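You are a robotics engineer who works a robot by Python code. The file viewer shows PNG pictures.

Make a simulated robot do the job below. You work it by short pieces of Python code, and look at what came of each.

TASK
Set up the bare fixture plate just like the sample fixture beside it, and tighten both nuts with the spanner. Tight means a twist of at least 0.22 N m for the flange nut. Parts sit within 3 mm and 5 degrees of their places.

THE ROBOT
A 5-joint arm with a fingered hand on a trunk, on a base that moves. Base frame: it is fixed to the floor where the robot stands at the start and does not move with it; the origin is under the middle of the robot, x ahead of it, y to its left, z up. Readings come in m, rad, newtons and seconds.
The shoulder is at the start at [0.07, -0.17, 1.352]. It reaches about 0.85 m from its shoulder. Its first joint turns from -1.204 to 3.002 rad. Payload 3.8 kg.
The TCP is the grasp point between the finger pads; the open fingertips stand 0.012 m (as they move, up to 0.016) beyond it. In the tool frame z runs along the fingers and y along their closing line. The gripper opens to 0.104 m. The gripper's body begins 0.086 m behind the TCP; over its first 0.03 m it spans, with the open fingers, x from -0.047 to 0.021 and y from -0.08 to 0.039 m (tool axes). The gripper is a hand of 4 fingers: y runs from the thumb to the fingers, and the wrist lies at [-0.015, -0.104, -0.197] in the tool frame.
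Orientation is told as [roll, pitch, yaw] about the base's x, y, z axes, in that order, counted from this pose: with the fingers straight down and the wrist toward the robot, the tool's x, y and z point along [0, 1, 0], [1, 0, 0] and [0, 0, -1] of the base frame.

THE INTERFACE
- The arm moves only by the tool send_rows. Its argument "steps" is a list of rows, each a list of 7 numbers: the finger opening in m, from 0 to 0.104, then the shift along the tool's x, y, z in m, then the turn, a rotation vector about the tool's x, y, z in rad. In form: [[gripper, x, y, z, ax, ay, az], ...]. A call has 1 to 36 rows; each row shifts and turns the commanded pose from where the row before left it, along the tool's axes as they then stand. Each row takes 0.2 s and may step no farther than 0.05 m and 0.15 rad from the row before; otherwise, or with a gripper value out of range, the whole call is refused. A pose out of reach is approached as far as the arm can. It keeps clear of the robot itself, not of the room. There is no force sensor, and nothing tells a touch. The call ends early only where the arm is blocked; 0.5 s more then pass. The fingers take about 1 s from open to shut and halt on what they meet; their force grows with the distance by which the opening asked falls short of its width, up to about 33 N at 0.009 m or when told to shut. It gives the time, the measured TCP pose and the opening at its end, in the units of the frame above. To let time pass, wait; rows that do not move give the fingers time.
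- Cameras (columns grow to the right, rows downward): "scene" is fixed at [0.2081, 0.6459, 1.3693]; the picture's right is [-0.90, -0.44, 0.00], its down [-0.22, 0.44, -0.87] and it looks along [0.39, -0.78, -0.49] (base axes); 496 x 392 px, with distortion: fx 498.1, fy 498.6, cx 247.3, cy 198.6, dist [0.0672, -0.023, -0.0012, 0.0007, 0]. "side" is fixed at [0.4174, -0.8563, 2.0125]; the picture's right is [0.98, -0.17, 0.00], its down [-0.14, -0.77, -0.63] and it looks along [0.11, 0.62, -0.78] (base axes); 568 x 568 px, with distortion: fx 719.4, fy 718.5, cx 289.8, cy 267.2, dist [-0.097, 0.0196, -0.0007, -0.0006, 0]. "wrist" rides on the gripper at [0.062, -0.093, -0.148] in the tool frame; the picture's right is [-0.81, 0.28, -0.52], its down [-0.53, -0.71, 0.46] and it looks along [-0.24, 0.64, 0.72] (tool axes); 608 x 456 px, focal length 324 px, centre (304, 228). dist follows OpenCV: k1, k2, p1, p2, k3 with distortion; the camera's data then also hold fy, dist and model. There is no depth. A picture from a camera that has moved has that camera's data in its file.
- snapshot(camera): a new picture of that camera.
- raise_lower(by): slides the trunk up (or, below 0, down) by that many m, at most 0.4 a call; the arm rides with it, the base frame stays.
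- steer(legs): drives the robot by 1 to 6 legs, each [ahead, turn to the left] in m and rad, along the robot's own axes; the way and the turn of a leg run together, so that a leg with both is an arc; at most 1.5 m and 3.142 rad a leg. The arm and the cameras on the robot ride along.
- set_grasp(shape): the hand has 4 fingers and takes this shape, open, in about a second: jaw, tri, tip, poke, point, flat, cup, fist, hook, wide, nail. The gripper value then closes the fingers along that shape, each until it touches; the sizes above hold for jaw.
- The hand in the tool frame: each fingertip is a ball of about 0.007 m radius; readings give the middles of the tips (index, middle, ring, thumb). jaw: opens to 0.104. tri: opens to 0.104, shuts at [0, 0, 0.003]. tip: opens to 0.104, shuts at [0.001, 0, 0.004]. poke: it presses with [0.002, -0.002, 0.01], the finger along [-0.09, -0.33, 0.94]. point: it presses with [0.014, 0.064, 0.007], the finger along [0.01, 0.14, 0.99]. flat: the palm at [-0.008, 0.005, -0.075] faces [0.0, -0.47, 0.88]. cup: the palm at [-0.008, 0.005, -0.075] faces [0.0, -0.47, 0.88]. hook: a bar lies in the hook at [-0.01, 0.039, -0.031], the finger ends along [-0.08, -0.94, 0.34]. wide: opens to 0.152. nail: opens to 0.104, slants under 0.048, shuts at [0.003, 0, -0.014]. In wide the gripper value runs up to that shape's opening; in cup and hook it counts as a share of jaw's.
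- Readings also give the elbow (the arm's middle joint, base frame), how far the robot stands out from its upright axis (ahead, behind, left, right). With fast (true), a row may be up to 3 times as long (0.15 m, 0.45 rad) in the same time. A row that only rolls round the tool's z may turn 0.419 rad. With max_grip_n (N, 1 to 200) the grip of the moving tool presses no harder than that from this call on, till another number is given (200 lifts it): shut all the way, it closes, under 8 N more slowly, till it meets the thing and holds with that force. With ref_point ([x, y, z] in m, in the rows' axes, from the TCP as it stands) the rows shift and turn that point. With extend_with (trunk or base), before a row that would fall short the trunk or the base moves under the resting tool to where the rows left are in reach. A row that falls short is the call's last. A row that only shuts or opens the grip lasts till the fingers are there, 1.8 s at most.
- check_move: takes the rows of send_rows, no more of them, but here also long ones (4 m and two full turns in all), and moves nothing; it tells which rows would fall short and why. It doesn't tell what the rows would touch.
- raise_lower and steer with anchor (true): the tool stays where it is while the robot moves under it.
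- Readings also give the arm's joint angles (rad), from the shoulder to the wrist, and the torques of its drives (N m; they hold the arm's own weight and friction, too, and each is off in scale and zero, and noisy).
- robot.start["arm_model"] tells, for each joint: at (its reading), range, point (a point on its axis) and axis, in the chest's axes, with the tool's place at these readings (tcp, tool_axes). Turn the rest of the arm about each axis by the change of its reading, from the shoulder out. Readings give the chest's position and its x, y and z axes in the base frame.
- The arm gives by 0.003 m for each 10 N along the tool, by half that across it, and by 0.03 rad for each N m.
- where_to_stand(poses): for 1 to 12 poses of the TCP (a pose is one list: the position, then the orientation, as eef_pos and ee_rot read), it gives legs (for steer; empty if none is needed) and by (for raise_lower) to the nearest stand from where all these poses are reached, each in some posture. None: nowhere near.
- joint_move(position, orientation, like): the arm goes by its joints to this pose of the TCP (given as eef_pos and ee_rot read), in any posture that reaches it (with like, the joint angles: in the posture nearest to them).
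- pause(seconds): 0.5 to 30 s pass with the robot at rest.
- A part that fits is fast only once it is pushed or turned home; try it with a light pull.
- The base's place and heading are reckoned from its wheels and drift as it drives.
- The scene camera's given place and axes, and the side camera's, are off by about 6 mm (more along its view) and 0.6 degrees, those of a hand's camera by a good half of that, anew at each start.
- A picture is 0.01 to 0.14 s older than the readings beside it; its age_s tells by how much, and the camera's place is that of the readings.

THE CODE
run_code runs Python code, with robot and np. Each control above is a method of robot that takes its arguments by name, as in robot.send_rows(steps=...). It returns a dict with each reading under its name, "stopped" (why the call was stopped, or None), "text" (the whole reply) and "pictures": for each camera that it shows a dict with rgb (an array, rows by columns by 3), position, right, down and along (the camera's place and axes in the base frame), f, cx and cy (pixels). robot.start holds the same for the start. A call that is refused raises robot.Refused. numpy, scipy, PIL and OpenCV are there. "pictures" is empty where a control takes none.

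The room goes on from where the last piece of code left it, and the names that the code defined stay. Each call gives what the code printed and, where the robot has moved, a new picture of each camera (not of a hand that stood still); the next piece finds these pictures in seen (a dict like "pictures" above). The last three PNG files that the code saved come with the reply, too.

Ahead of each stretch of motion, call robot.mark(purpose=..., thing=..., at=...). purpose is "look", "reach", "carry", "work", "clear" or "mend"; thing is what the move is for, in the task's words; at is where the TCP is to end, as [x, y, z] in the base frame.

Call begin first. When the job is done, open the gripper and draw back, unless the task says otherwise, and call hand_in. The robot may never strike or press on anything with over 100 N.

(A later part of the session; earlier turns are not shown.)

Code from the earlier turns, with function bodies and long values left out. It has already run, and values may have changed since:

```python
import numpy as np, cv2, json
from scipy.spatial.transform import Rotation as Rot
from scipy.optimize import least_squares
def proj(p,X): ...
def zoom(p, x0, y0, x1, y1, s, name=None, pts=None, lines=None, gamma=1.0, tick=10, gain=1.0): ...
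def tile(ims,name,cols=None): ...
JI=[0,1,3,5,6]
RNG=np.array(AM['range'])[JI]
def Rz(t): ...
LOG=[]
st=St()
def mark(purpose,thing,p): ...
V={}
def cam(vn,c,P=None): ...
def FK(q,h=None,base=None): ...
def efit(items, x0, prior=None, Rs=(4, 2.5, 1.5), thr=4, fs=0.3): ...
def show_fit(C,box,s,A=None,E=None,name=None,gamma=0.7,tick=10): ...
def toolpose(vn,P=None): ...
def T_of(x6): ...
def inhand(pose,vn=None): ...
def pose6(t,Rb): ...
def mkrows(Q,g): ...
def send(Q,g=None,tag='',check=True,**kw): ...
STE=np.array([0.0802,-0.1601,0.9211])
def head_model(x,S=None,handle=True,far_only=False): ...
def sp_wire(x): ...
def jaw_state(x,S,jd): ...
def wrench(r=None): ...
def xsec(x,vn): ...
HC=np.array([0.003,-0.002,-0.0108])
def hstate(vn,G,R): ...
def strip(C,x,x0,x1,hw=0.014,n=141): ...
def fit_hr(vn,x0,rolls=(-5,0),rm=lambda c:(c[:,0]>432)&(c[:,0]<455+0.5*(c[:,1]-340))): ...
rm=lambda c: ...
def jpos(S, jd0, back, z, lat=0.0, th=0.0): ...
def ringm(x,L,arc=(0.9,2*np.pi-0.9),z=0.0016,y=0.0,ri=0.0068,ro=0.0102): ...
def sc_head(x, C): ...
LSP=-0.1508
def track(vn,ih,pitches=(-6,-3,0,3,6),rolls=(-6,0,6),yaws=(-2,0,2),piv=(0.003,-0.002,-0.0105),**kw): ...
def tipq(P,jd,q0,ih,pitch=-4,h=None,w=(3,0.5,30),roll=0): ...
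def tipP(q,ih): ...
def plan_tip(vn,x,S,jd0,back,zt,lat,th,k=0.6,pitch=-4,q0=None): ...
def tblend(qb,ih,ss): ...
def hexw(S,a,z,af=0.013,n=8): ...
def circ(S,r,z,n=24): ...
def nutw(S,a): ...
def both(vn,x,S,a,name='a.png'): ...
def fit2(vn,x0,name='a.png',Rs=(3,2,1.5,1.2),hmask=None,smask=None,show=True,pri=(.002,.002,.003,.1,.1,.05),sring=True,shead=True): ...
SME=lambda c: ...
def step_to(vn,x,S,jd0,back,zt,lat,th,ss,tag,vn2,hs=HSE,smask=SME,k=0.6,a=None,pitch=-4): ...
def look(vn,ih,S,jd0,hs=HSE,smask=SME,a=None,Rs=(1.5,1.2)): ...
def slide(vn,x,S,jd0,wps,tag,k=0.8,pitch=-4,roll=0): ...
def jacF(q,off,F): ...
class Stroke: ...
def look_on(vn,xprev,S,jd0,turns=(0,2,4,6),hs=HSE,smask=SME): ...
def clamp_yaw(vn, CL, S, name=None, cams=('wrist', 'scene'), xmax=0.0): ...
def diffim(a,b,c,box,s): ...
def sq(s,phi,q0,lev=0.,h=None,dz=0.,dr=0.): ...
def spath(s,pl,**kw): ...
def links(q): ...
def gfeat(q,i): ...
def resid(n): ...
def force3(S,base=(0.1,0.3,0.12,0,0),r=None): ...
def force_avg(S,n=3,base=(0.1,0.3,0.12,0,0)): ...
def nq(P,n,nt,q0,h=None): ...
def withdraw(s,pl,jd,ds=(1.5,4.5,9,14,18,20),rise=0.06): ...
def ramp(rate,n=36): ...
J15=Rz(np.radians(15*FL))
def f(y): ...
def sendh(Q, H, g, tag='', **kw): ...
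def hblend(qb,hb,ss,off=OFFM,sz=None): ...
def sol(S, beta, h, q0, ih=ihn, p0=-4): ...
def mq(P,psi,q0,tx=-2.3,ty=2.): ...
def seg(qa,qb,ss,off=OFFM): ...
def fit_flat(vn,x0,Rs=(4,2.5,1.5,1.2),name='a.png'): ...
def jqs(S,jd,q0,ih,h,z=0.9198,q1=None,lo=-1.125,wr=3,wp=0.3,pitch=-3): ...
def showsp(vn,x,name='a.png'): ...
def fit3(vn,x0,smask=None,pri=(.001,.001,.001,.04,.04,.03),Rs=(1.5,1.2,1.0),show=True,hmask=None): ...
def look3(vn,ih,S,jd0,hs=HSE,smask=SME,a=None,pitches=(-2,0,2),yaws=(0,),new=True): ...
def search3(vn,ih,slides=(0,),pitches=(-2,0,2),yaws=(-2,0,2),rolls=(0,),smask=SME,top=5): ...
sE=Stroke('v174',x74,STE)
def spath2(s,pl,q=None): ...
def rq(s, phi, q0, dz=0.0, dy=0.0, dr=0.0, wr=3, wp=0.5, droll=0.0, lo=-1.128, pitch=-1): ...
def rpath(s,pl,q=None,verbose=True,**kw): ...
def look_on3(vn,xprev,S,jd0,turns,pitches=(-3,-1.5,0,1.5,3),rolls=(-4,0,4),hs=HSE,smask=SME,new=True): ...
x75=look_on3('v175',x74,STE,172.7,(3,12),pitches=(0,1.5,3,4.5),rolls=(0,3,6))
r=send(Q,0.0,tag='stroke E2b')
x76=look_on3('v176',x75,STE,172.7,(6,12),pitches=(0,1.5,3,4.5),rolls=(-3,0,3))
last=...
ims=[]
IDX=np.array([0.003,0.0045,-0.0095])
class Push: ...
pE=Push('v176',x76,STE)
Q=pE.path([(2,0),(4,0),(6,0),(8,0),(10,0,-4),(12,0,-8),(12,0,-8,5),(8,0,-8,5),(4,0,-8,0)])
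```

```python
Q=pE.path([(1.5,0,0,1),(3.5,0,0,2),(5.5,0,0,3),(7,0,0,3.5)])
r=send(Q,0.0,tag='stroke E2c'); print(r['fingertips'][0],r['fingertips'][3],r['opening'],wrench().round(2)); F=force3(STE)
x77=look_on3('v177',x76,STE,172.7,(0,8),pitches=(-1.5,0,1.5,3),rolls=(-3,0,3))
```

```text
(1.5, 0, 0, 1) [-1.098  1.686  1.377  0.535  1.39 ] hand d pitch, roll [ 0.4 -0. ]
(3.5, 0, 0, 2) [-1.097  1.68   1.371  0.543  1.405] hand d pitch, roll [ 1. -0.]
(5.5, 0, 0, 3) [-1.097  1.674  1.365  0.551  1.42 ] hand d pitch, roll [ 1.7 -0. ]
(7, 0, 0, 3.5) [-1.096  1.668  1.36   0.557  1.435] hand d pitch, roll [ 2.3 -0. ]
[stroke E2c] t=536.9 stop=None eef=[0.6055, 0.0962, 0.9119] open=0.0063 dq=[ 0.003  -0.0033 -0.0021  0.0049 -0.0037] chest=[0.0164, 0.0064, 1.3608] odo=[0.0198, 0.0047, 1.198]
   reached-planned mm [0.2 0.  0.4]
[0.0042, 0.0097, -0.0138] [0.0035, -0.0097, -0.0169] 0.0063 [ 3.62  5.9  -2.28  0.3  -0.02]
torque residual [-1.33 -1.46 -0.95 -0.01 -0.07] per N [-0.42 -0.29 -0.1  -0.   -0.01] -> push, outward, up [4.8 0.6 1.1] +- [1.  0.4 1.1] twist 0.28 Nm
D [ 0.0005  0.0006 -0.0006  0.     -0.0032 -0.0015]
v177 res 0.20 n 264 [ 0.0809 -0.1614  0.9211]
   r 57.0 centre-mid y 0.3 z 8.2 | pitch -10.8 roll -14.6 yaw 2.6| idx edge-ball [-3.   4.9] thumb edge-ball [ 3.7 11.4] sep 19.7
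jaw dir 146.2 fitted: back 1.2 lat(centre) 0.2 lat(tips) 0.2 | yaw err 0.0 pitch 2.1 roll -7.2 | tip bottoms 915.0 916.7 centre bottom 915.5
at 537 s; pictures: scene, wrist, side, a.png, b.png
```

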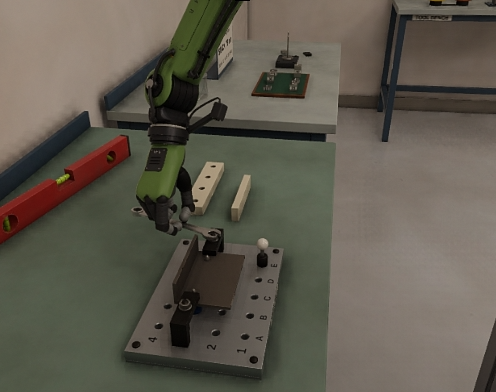

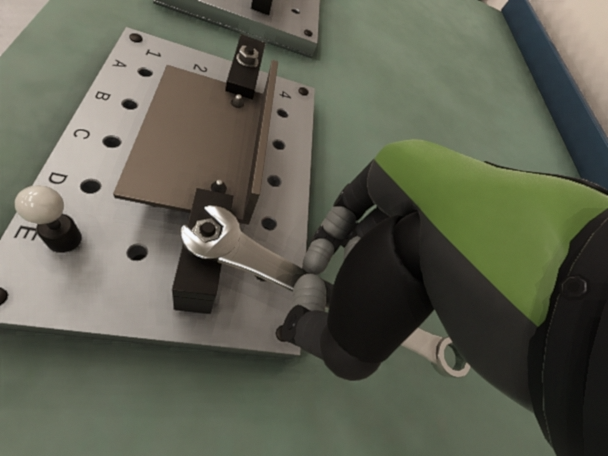

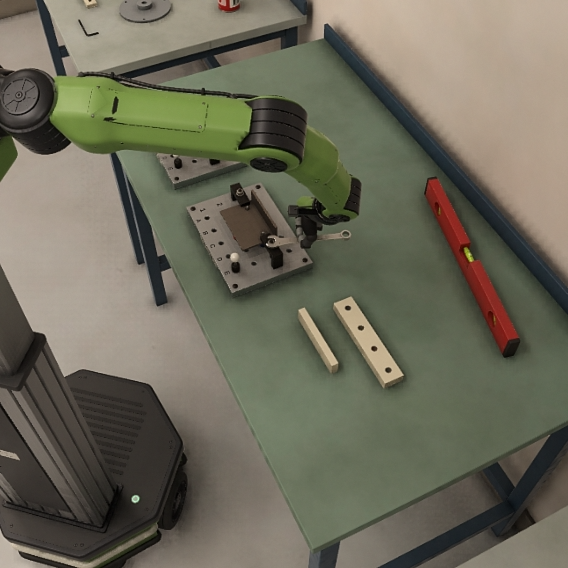

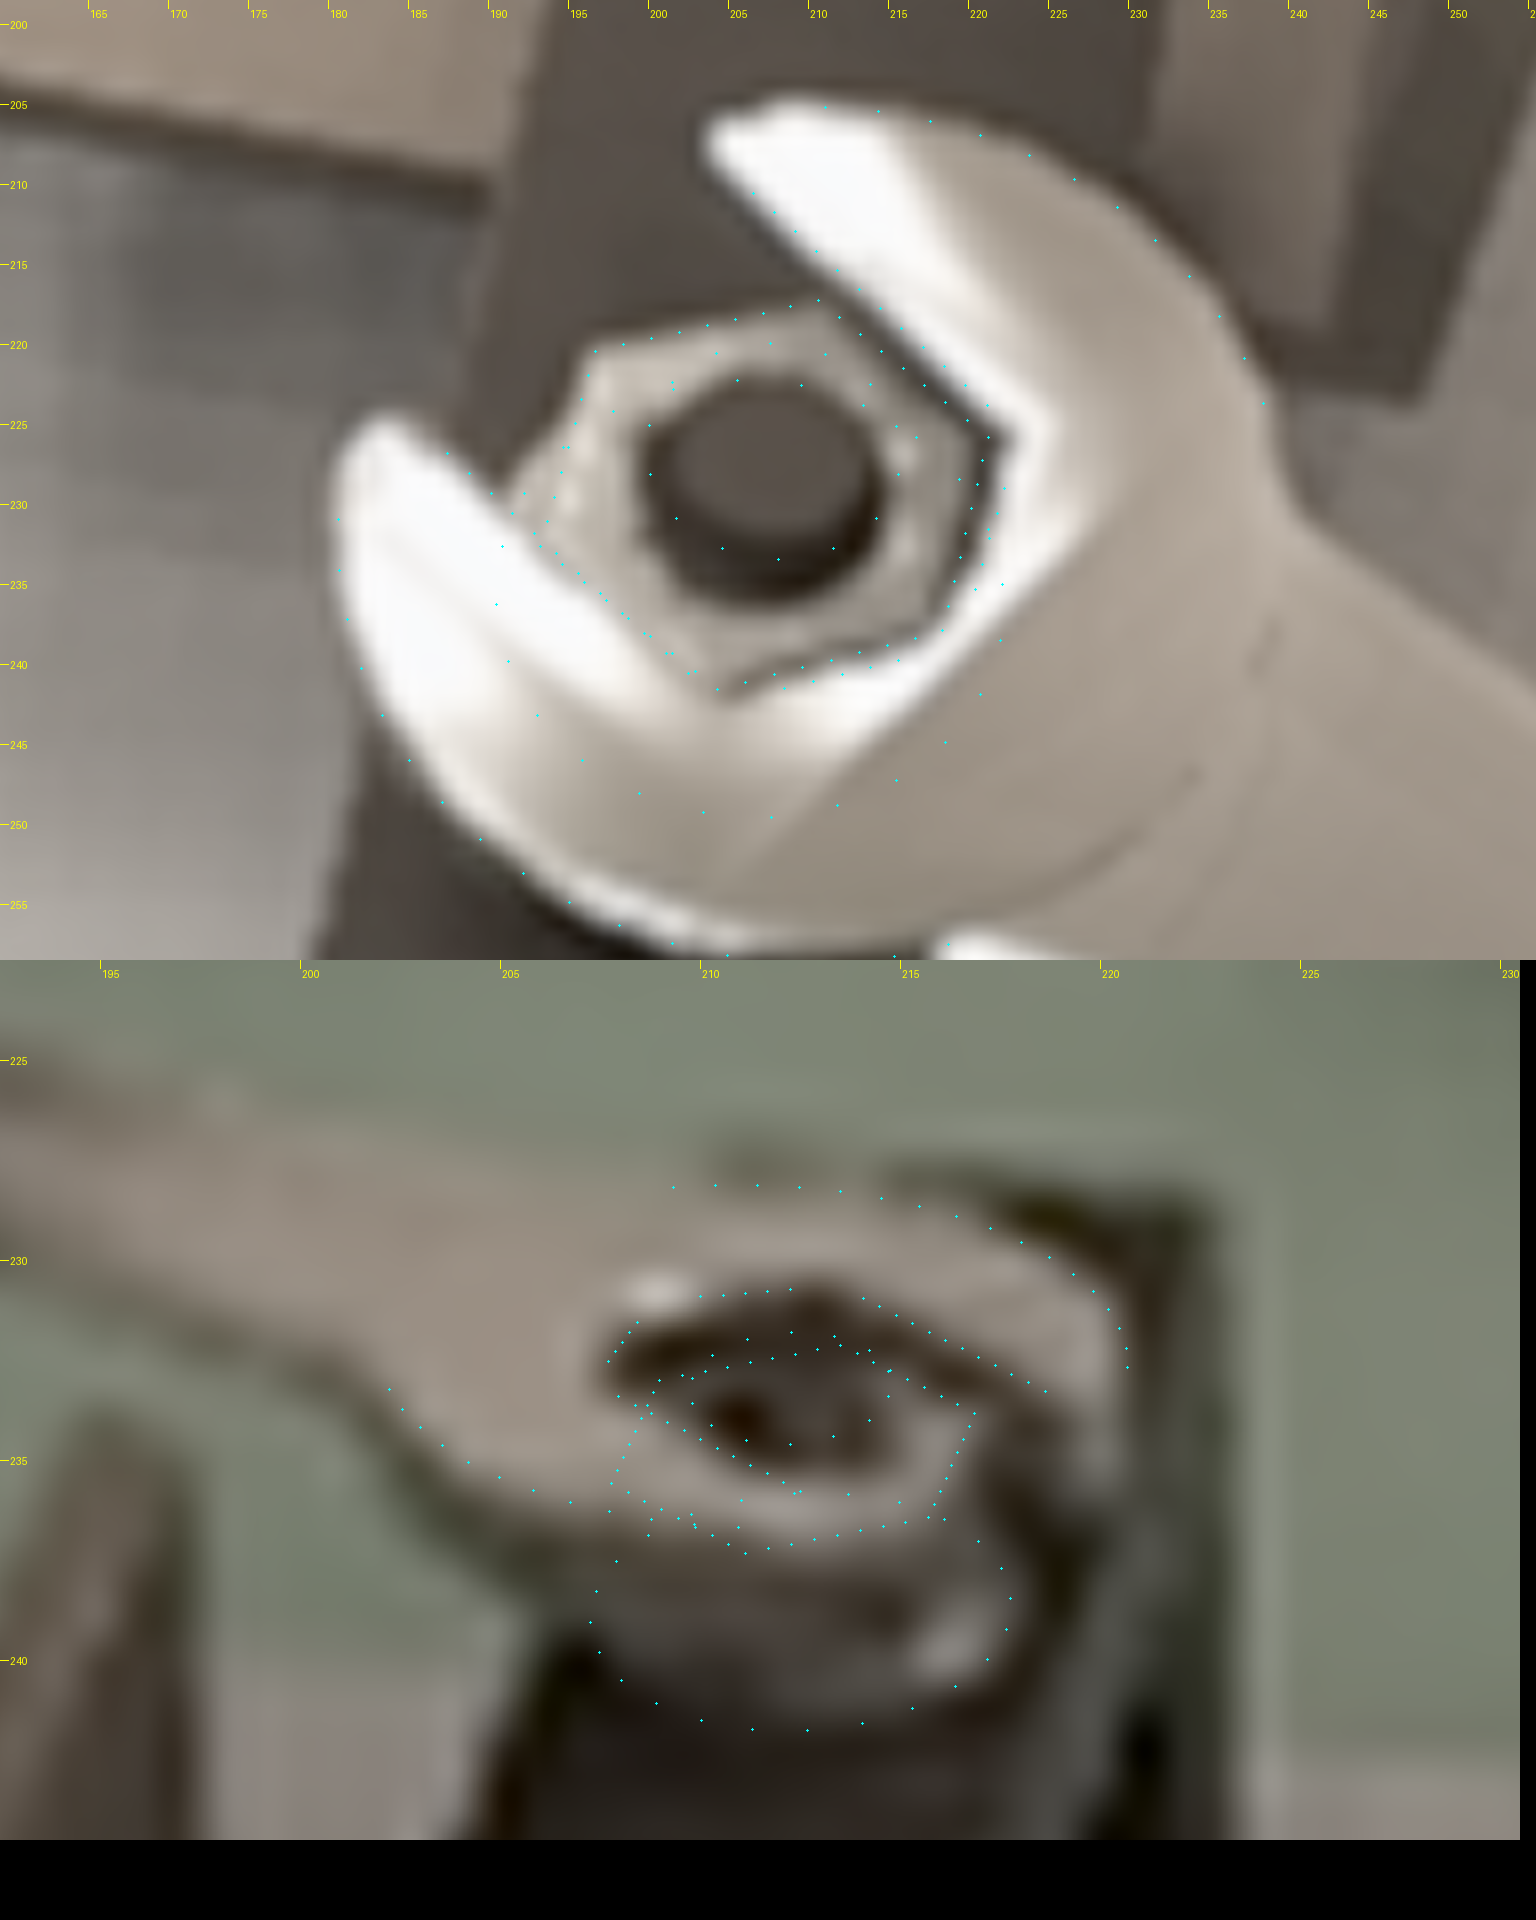

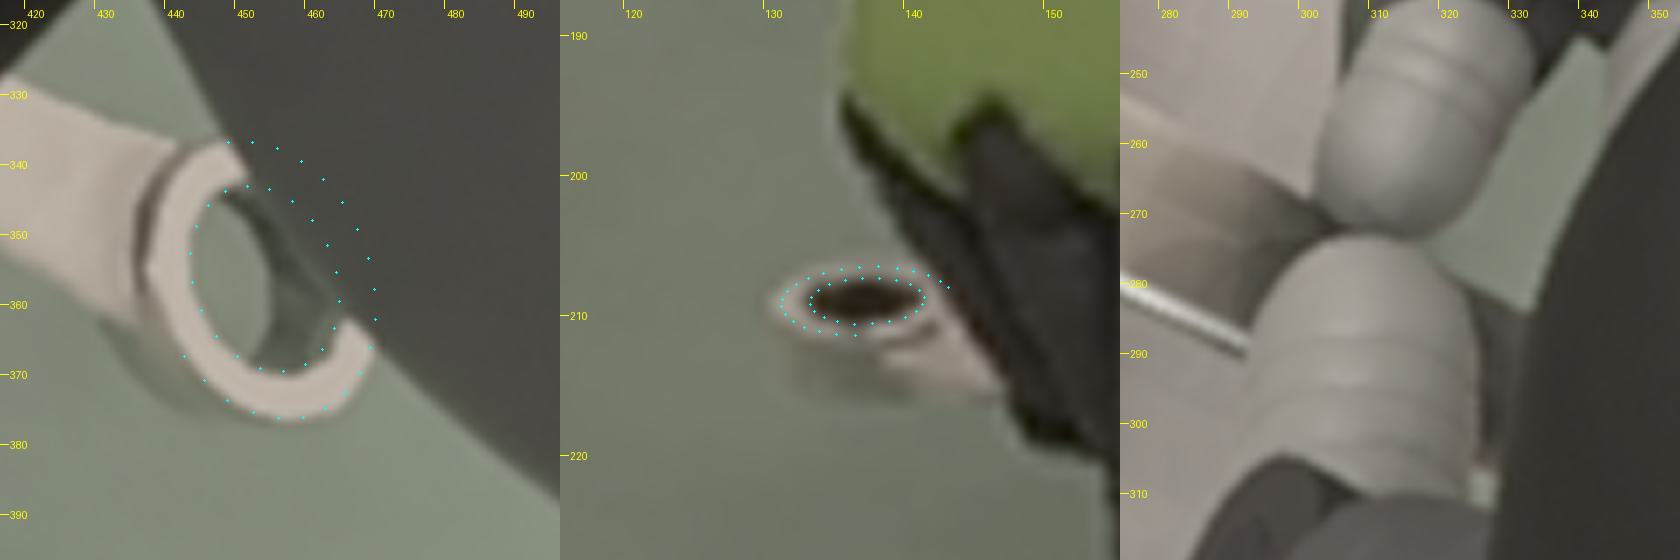

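```python
pE=Push('v177',x77,STE,pt=(0.003,0.0075,-0.009)); print(pE.r)
pl=[(4,0,0,0.8),(9,0,0,1.8),(12,-0.3,-0.5,2.3),(13.3,-1.0,-3,2.5),(14.3,-1.8,-6.5,2.5),(15,-2.5,-10,2.5),(15.4,-3,-12,2.5)]
Q=pE.path(pl); gs=[0,0,0.0108,0.0108,0.0108,0.0108,0.0108]
print(robot.check_move(steps=mkrows(Q,np.array(gs)))['text']); print(np.array(mkrows(Q,np.array(gs))).round(4))
p,R=FK(Q[-1]); print('tool axes',R.round(2),'elbow/wrist',p+R@np.array([-0.015,-0.104,-0.197]))
for nm,o in (('index',[0.003,0.0135,-0.0133]),('thumb',[0.003,-0.0133,-0.0152])): print(nm,(p+R@np.array(o)).round(4))
```

```text
0.05931232794363406
(4, 0, 0, 0.8) [-1.09   1.648  1.348  0.572  1.48 ] hand d pitch, roll [ 1.8 -0. ]
(9, 0, 0, 1.8) [-1.081  1.619  1.333  0.591  1.536] hand d pitch, roll [ 4.2 -0. ]
(12, -0.3, -0.5, 2.3) [-1.069  1.591  1.324  0.603  1.561] hand d pitch, roll [ 5.7 -0.5]
(13.3, -1.0, -3, 2.5) [-1.035  1.54   1.317  0.614  1.539] hand d pitch, roll [ 6.3 -3. ]
(14.3, -1.8, -6.5, 2.5) [-0.99   1.474  1.301  0.637  1.504] hand d pitch, roll [ 7.1 -6.5]
(15, -2.5, -10, 2.5) [-0.945  1.411  1.279  0.669  1.469] hand d pitch, roll [  8.1 -10. ]
(15.4, -3, -12, 2.5) [-0.919  1.375  1.264  0.691  1.451] hand d pitch, roll [  8.7 -12. ]
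every row is in reach
fingertips at the last pose, as now bent (base frame): [[0.603, 0.088, 0.919], [0.625, 0.067, 0.956], [0.642, 0.061, 0.956], [0.601, 0.068, 0.921]]
[[ 0.      0.0005 -0.0041  0.0008 -0.0126  0.0383  0.05  ]
 [ 0.      0.0007 -0.0051  0.0009 -0.0184  0.0498  0.0616]
 [ 0.0108  0.0004 -0.003   0.0009 -0.0216  0.0299  0.0367]
 [ 0.0108 -0.0001 -0.0008  0.0012 -0.0492  0.0108  0.0089]
 [ 0.0108 -0.0001 -0.0004  0.0014 -0.0666  0.0125  0.0044]
 [ 0.0108 -0.0001 -0.0001  0.0012 -0.0657  0.013   0.0002]
 [ 0.0108 -0.0001 -0.0001  0.0008 -0.0381  0.0084  0.0005]]
tool axes [[-0.83  0.5  -0.25]
 [ 0.44  0.86  0.24]
 [ 0.33  0.09 -0.94]] elbow/wrist [ 0.1376 -0.3383  1.076 ]
index [ 0.136  -0.1843  0.9206]
thumb [ 0.1231 -0.2078  0.9199]
at 537 s; pictures: scene, wrist, side
```

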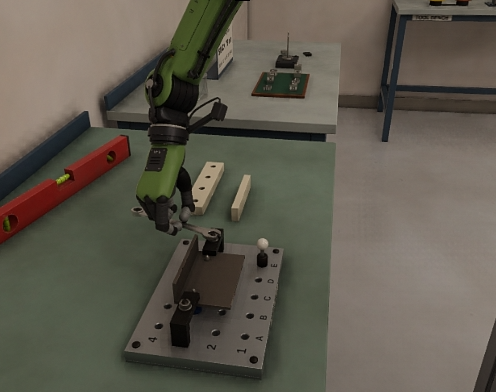

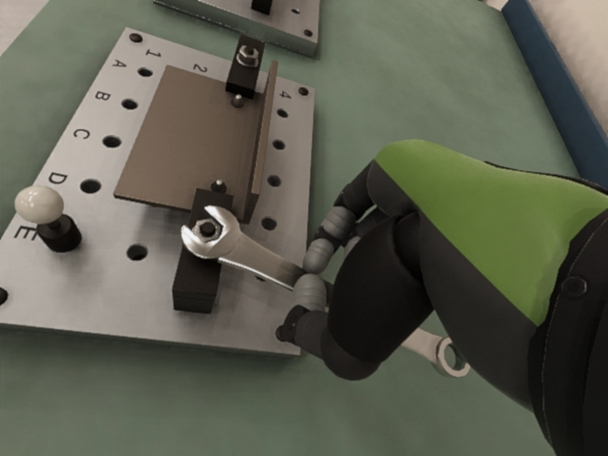

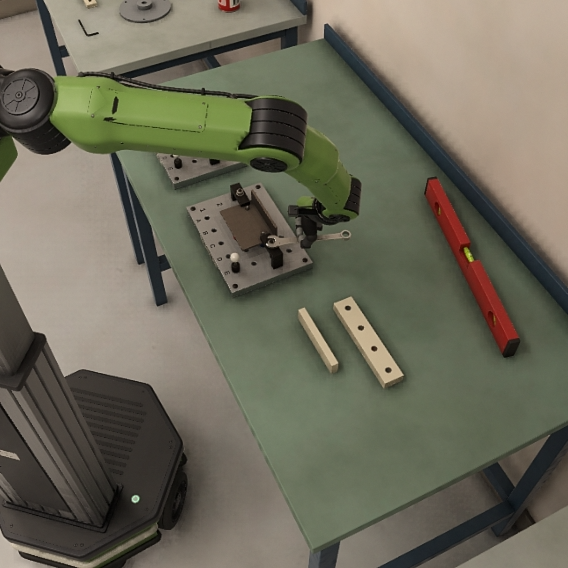

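```python
pl=[(4,0,0,0.7),(9,0,0,1.5),(11.8,-0.3,0,2.0),(12.8,-0.9,-1.5,2),(13.6,-1.6,-3.8,2),(14.3,-2.3,-6.2,2),(15,-3,-8.6,2),(15.6,-3.6,-10.7,2),(16,-4,-12,2),(16.2,-4,-12,2),(16.2,-4,-12,2)]
Q=pE.path(pl); gs=[0,0]+[0.0108]*8+[0]
mark('mend','re-seat the thumb on the spanner while finishing the pull on the flange nut at E3',FK(Q[-1])[0])
r=send(Q,gs,tag='stroke E2d, thumb re-seated'); print(r['fingertips'][0],r['fingertips'][3],r['opening'],wrench().round(2)); F=force3(STE)
x78=look_on3('v178',x77,STE,172.7,(8,17),pitches=(0,1.5,3,4.5,6),rolls=(-3,0,3))
```

```text
(4, 0, 0, 0.7) [-1.09   1.647  1.348  0.572  1.482] hand d pitch, roll [ 1.9 -0. ]
(9, 0, 0, 1.5) [-1.08   1.617  1.333  0.591  1.54 ] hand d pitch, roll [ 4.3 -0. ]
(11.8, -0.3, 0, 2.0) [-1.074  1.6    1.325  0.6    1.57 ] hand d pitch, roll [5.7 0. ]
(12.8, -0.9, -1.5, 2) [-1.053  1.566  1.322  0.605  1.56 ] hand d pitch, roll [ 6.2 -1.5]
(13.6, -1.6, -3.8, 2) [-1.023  1.521  1.315  0.615  1.537] hand d pitch, roll [ 6.6 -3.8]
(14.3, -2.3, -6.2, 2) [-0.991  1.475  1.304  0.631  1.513] hand d pitch, roll [ 7.2 -6.2]
(15, -3, -8.6, 2) [-0.96   1.429  1.289  0.652  1.491] hand d pitch, roll [ 8.  -8.6]
(15.6, -3.6, -10.7, 2) [-0.932  1.39   1.273  0.674  1.474] hand d pitch, roll [  8.8 -10.7]
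(16, -4, -12, 2) [-0.914  1.365  1.261  0.69   1.464] hand d pitch, roll [  9.3 -12. ]
(16.2, -4, -12, 2) [-0.913  1.363  1.26   0.691  1.467] hand d pitch, roll [  9.5 -12. ]
(16.2, -4, -12, 2) [-0.913  1.363  1.26   0.691  1.467] hand d pitch, roll [  9.5 -12. ]
[stroke E2d, thumb re-seated] t=541.1 stop=None eef=[0.6021, 0.0802, 0.9033] open=0.0124 dq=[ 0.0019 -0.0019  0.0022 -0.0053 -0.0033] chest=[0.0164, 0.0059, 1.3611] odo=[0.0198, 0.0047, 1.198]
   reached-planned mm [ 0.4  0.5 -0.2]
[0.003, 0.0153, -0.013] [0.0031, -0.01, -0.0156] 0.0124 [ 0.25  9.36 -1.5   0.48  0.01]
torque residual [-1.49 -0.67 -0.81 -0.02 -0.05] per N [-0.45 -0.27 -0.09  0.02 -0.01] -> push, outward, up [3.6 0.9 0.5] +- [1.  0.5 1. ] twist 0.22 Nm
D [ 0.0002 -0.0003 -0.0009 -0.0025 -0.0028 -0.0007]
v178 res 0.25 n 247 [ 0.081  -0.1617  0.9212]
   r 57.9 centre-mid y 0.9 z 6.6 | pitch -13.9 roll -2.9 yaw 1.3| idx edge-ball [-5.2  5. ] thumb edge-ball [6.9 8.3] sep 25.4
jaw dir 132.8 fitted: back 1.2 lat(centre) 0.1 lat(tips) 0.1 | yaw err 0.0 pitch 8.1 roll -6.1 | tip bottoms 916.4 917.8 centre bottom 915.6
at 541 s; pictures: scene, wrist, side, a.png, b.png
```

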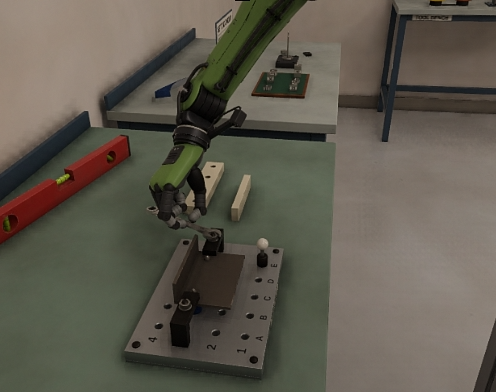

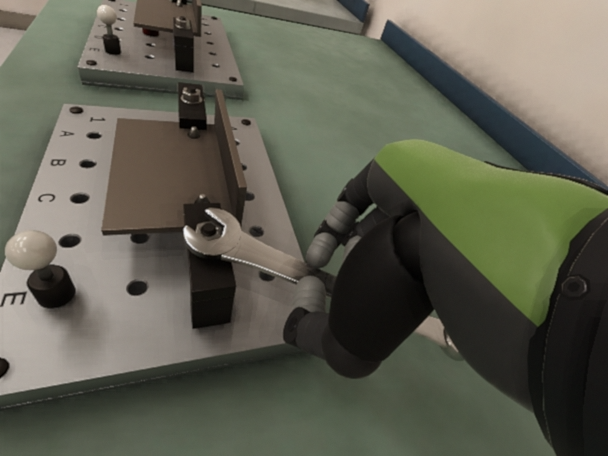

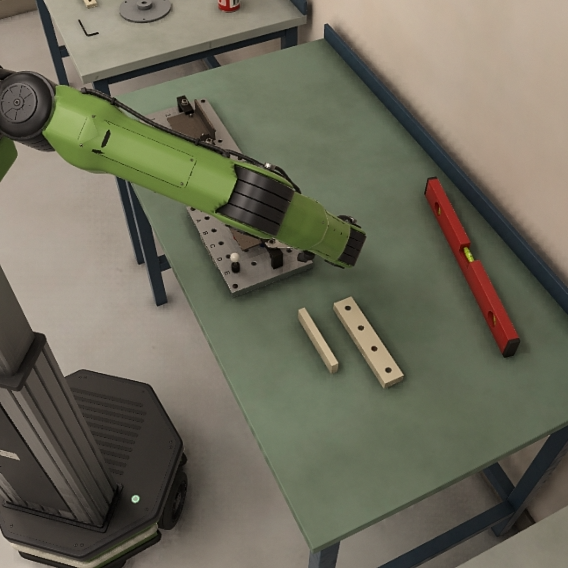

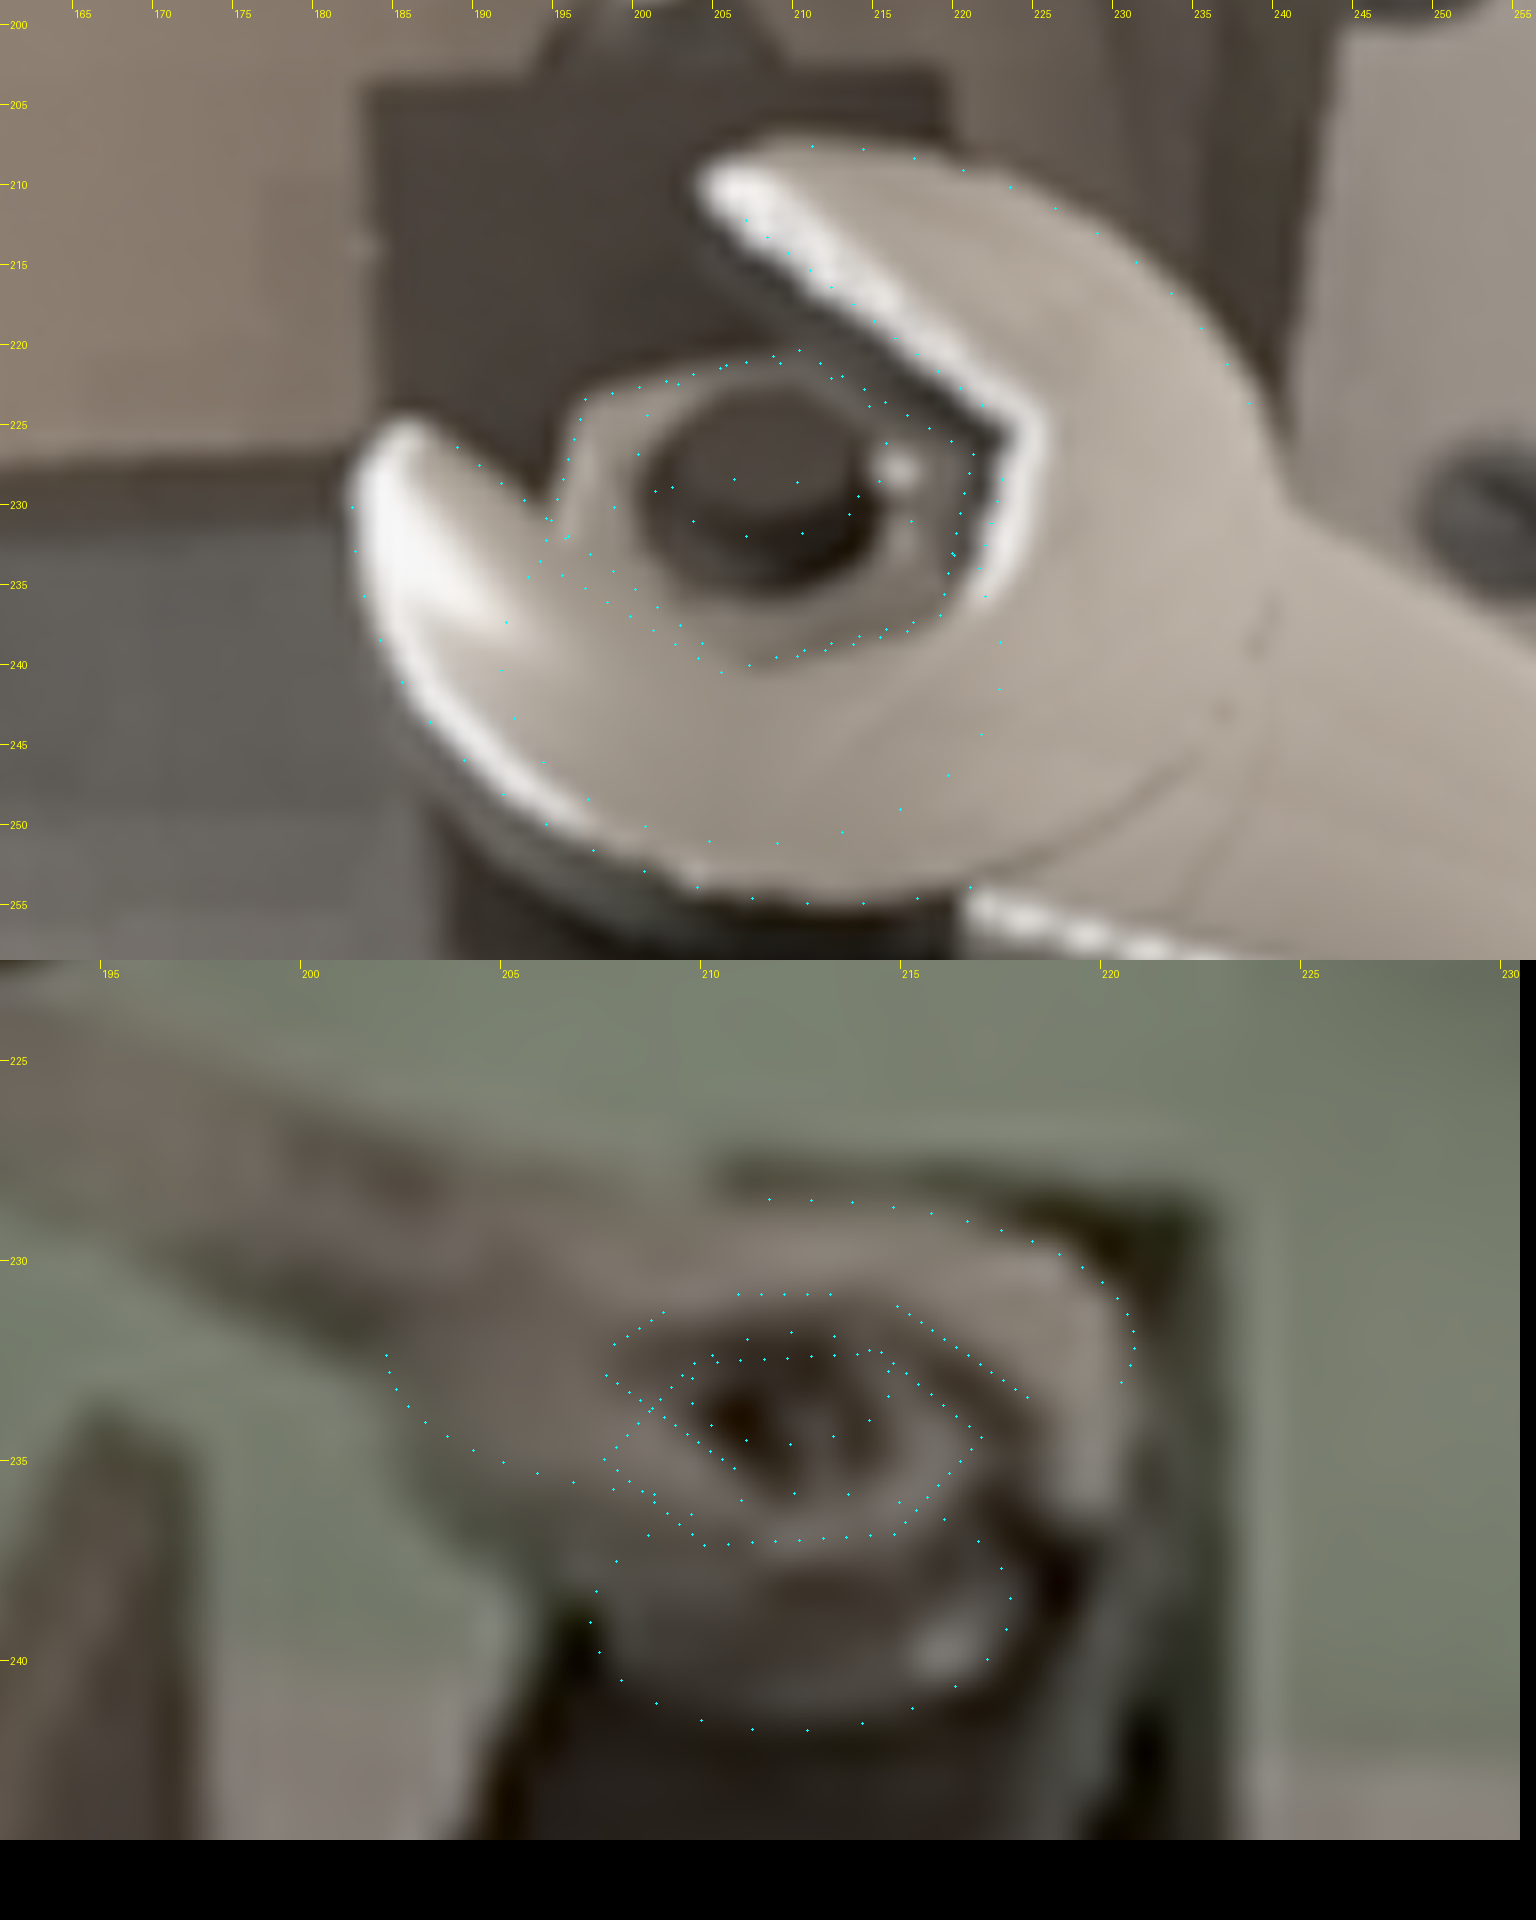

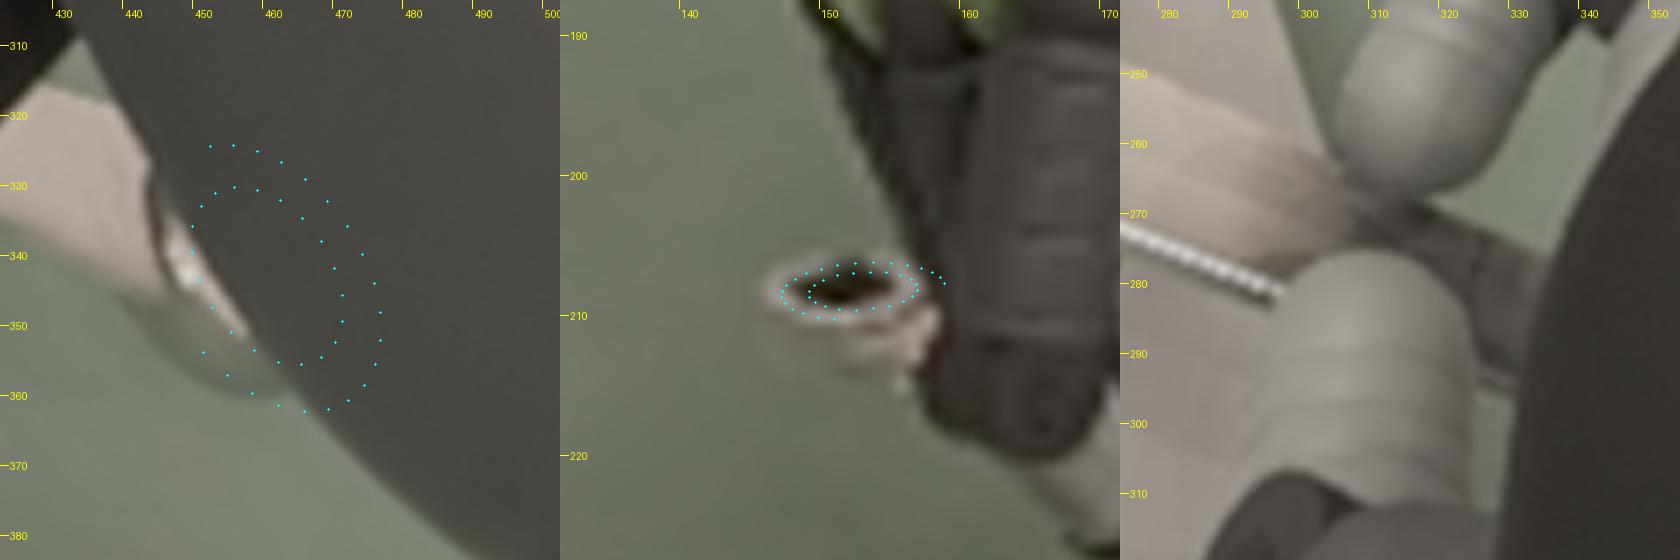

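```python
def rot_about(x,S,a,pt=0,ro=0,dz=0):
    t,R=T_of(x); c=np.r_[S[:2],0]; Z=Rz(-np.radians(a)); return pose6(c+Z@(t-c)+[0,0,dz],Z@R@Rot.from_euler('yx',[-pt,ro],degrees=True).as_matrix())
def fit4(vn,x0,smask=SME,Rs=(2,1.5,1.2,1.0),pri=(.001,.001,.001,.04,.04,.03),wmask=None,rmask=None):
    Cw,Cs=cam(vn,'wrist'),cam(vn,'scene')
    its=[(Cw,lambda x,C:head_model(x,handle=False),None),(Cw,lambda x,C:ringm(x,LSP),wmask),(Cs,lambda x,C:ringm(x,LSP,arc=(2.0,4.6)),rmask),(Cs,lambda x,C:ringm(x,LSP,arc=(2.0,4.6)),rmask)]+[(Cs,lambda x,C:head_model(x,handle=False),smask)]*2
    y=efit(its,x0,list(pri),Rs=Rs,thr=3); return y
for a in (-1,-1.7,-2.4):
    y=fit4('v178',rot_about(x78,STE,a),wmask=lambda c:np.zeros(len(c),bool),rmask=lambda c:c[:,0]<154); Rj=T_of(y)[1]@J15; jd=np.degrees(np.arctan2(Rj[1,0],Rj[0,0]))%360
    print(a,'res %.2f'%efit.res,'jd %.1f'%jd,xsec(y,'v178'),'\n    ',jaw_state(y,STE,jd))
x78=y; showsp('v178',x78,'b.png')
C=cam('v178','wrist'); show_fit(C,(215,215,365,325),10,sp_wire(x78),name='a.png',gamma=.6,tick=10)
ims=[]
for vn in ('v177','v178'):
    for c,hw,s in (('wrist',45,9),('scene',22,18)):
        C=cam(vn,c); p,R=toolpose(vn); u,w=proj(C,p+R@HC)[0].round().astype(int); ims.append(zoom(C,u-hw,w-hw,u+hw,w+hw,s,gamma=.5))
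tile(ims,'c.png',2)
```

```text
-1 res 0.19 jd 133.8 r 57.9 centre-mid y 1.9 z 6.2 | pitch -14.3 roll -2.9 yaw 0.3| idx edge-ball [-4.2  4.5] thumb edge-ball [8.  7.8] sep 25.4 
     back 1.2 lat(centre) 0.0 lat(tips) 0.0 | yaw err 0.0 pitch 7.6 roll -6.6 | tip bottoms 916.2 917.8 centre bottom 915.6
-1.7 res 0.19 jd 133.8 r 57.9 centre-mid y 1.9 z 6.2 | pitch -14.3 roll -2.9 yaw 0.3| idx edge-ball [-4.2  4.5] thumb edge-ball [8.  7.8] sep 25.4 
     back 1.2 lat(centre) 0.0 lat(tips) 0.0 | yaw err 0.0 pitch 7.6 roll -6.6 | tip bottoms 916.2 917.8 centre bottom 915.6
-2.4 res 0.22 jd 133.7 r 57.9 centre-mid y 1.8 z 6.2 | pitch -14.3 roll -2.9 yaw 0.4| idx edge-ball [-4.2  4.6] thumb edge-ball [7.9 7.8] sep 25.4 
     back 1.2 lat(centre) 0.0 lat(tips) 0.0 | yaw err 0.0 pitch 7.7 roll -6.6 | tip bottoms 916.2 917.8 centre bottom 915.6
at 541 s; pictures: b.png, a.png, c.png
```

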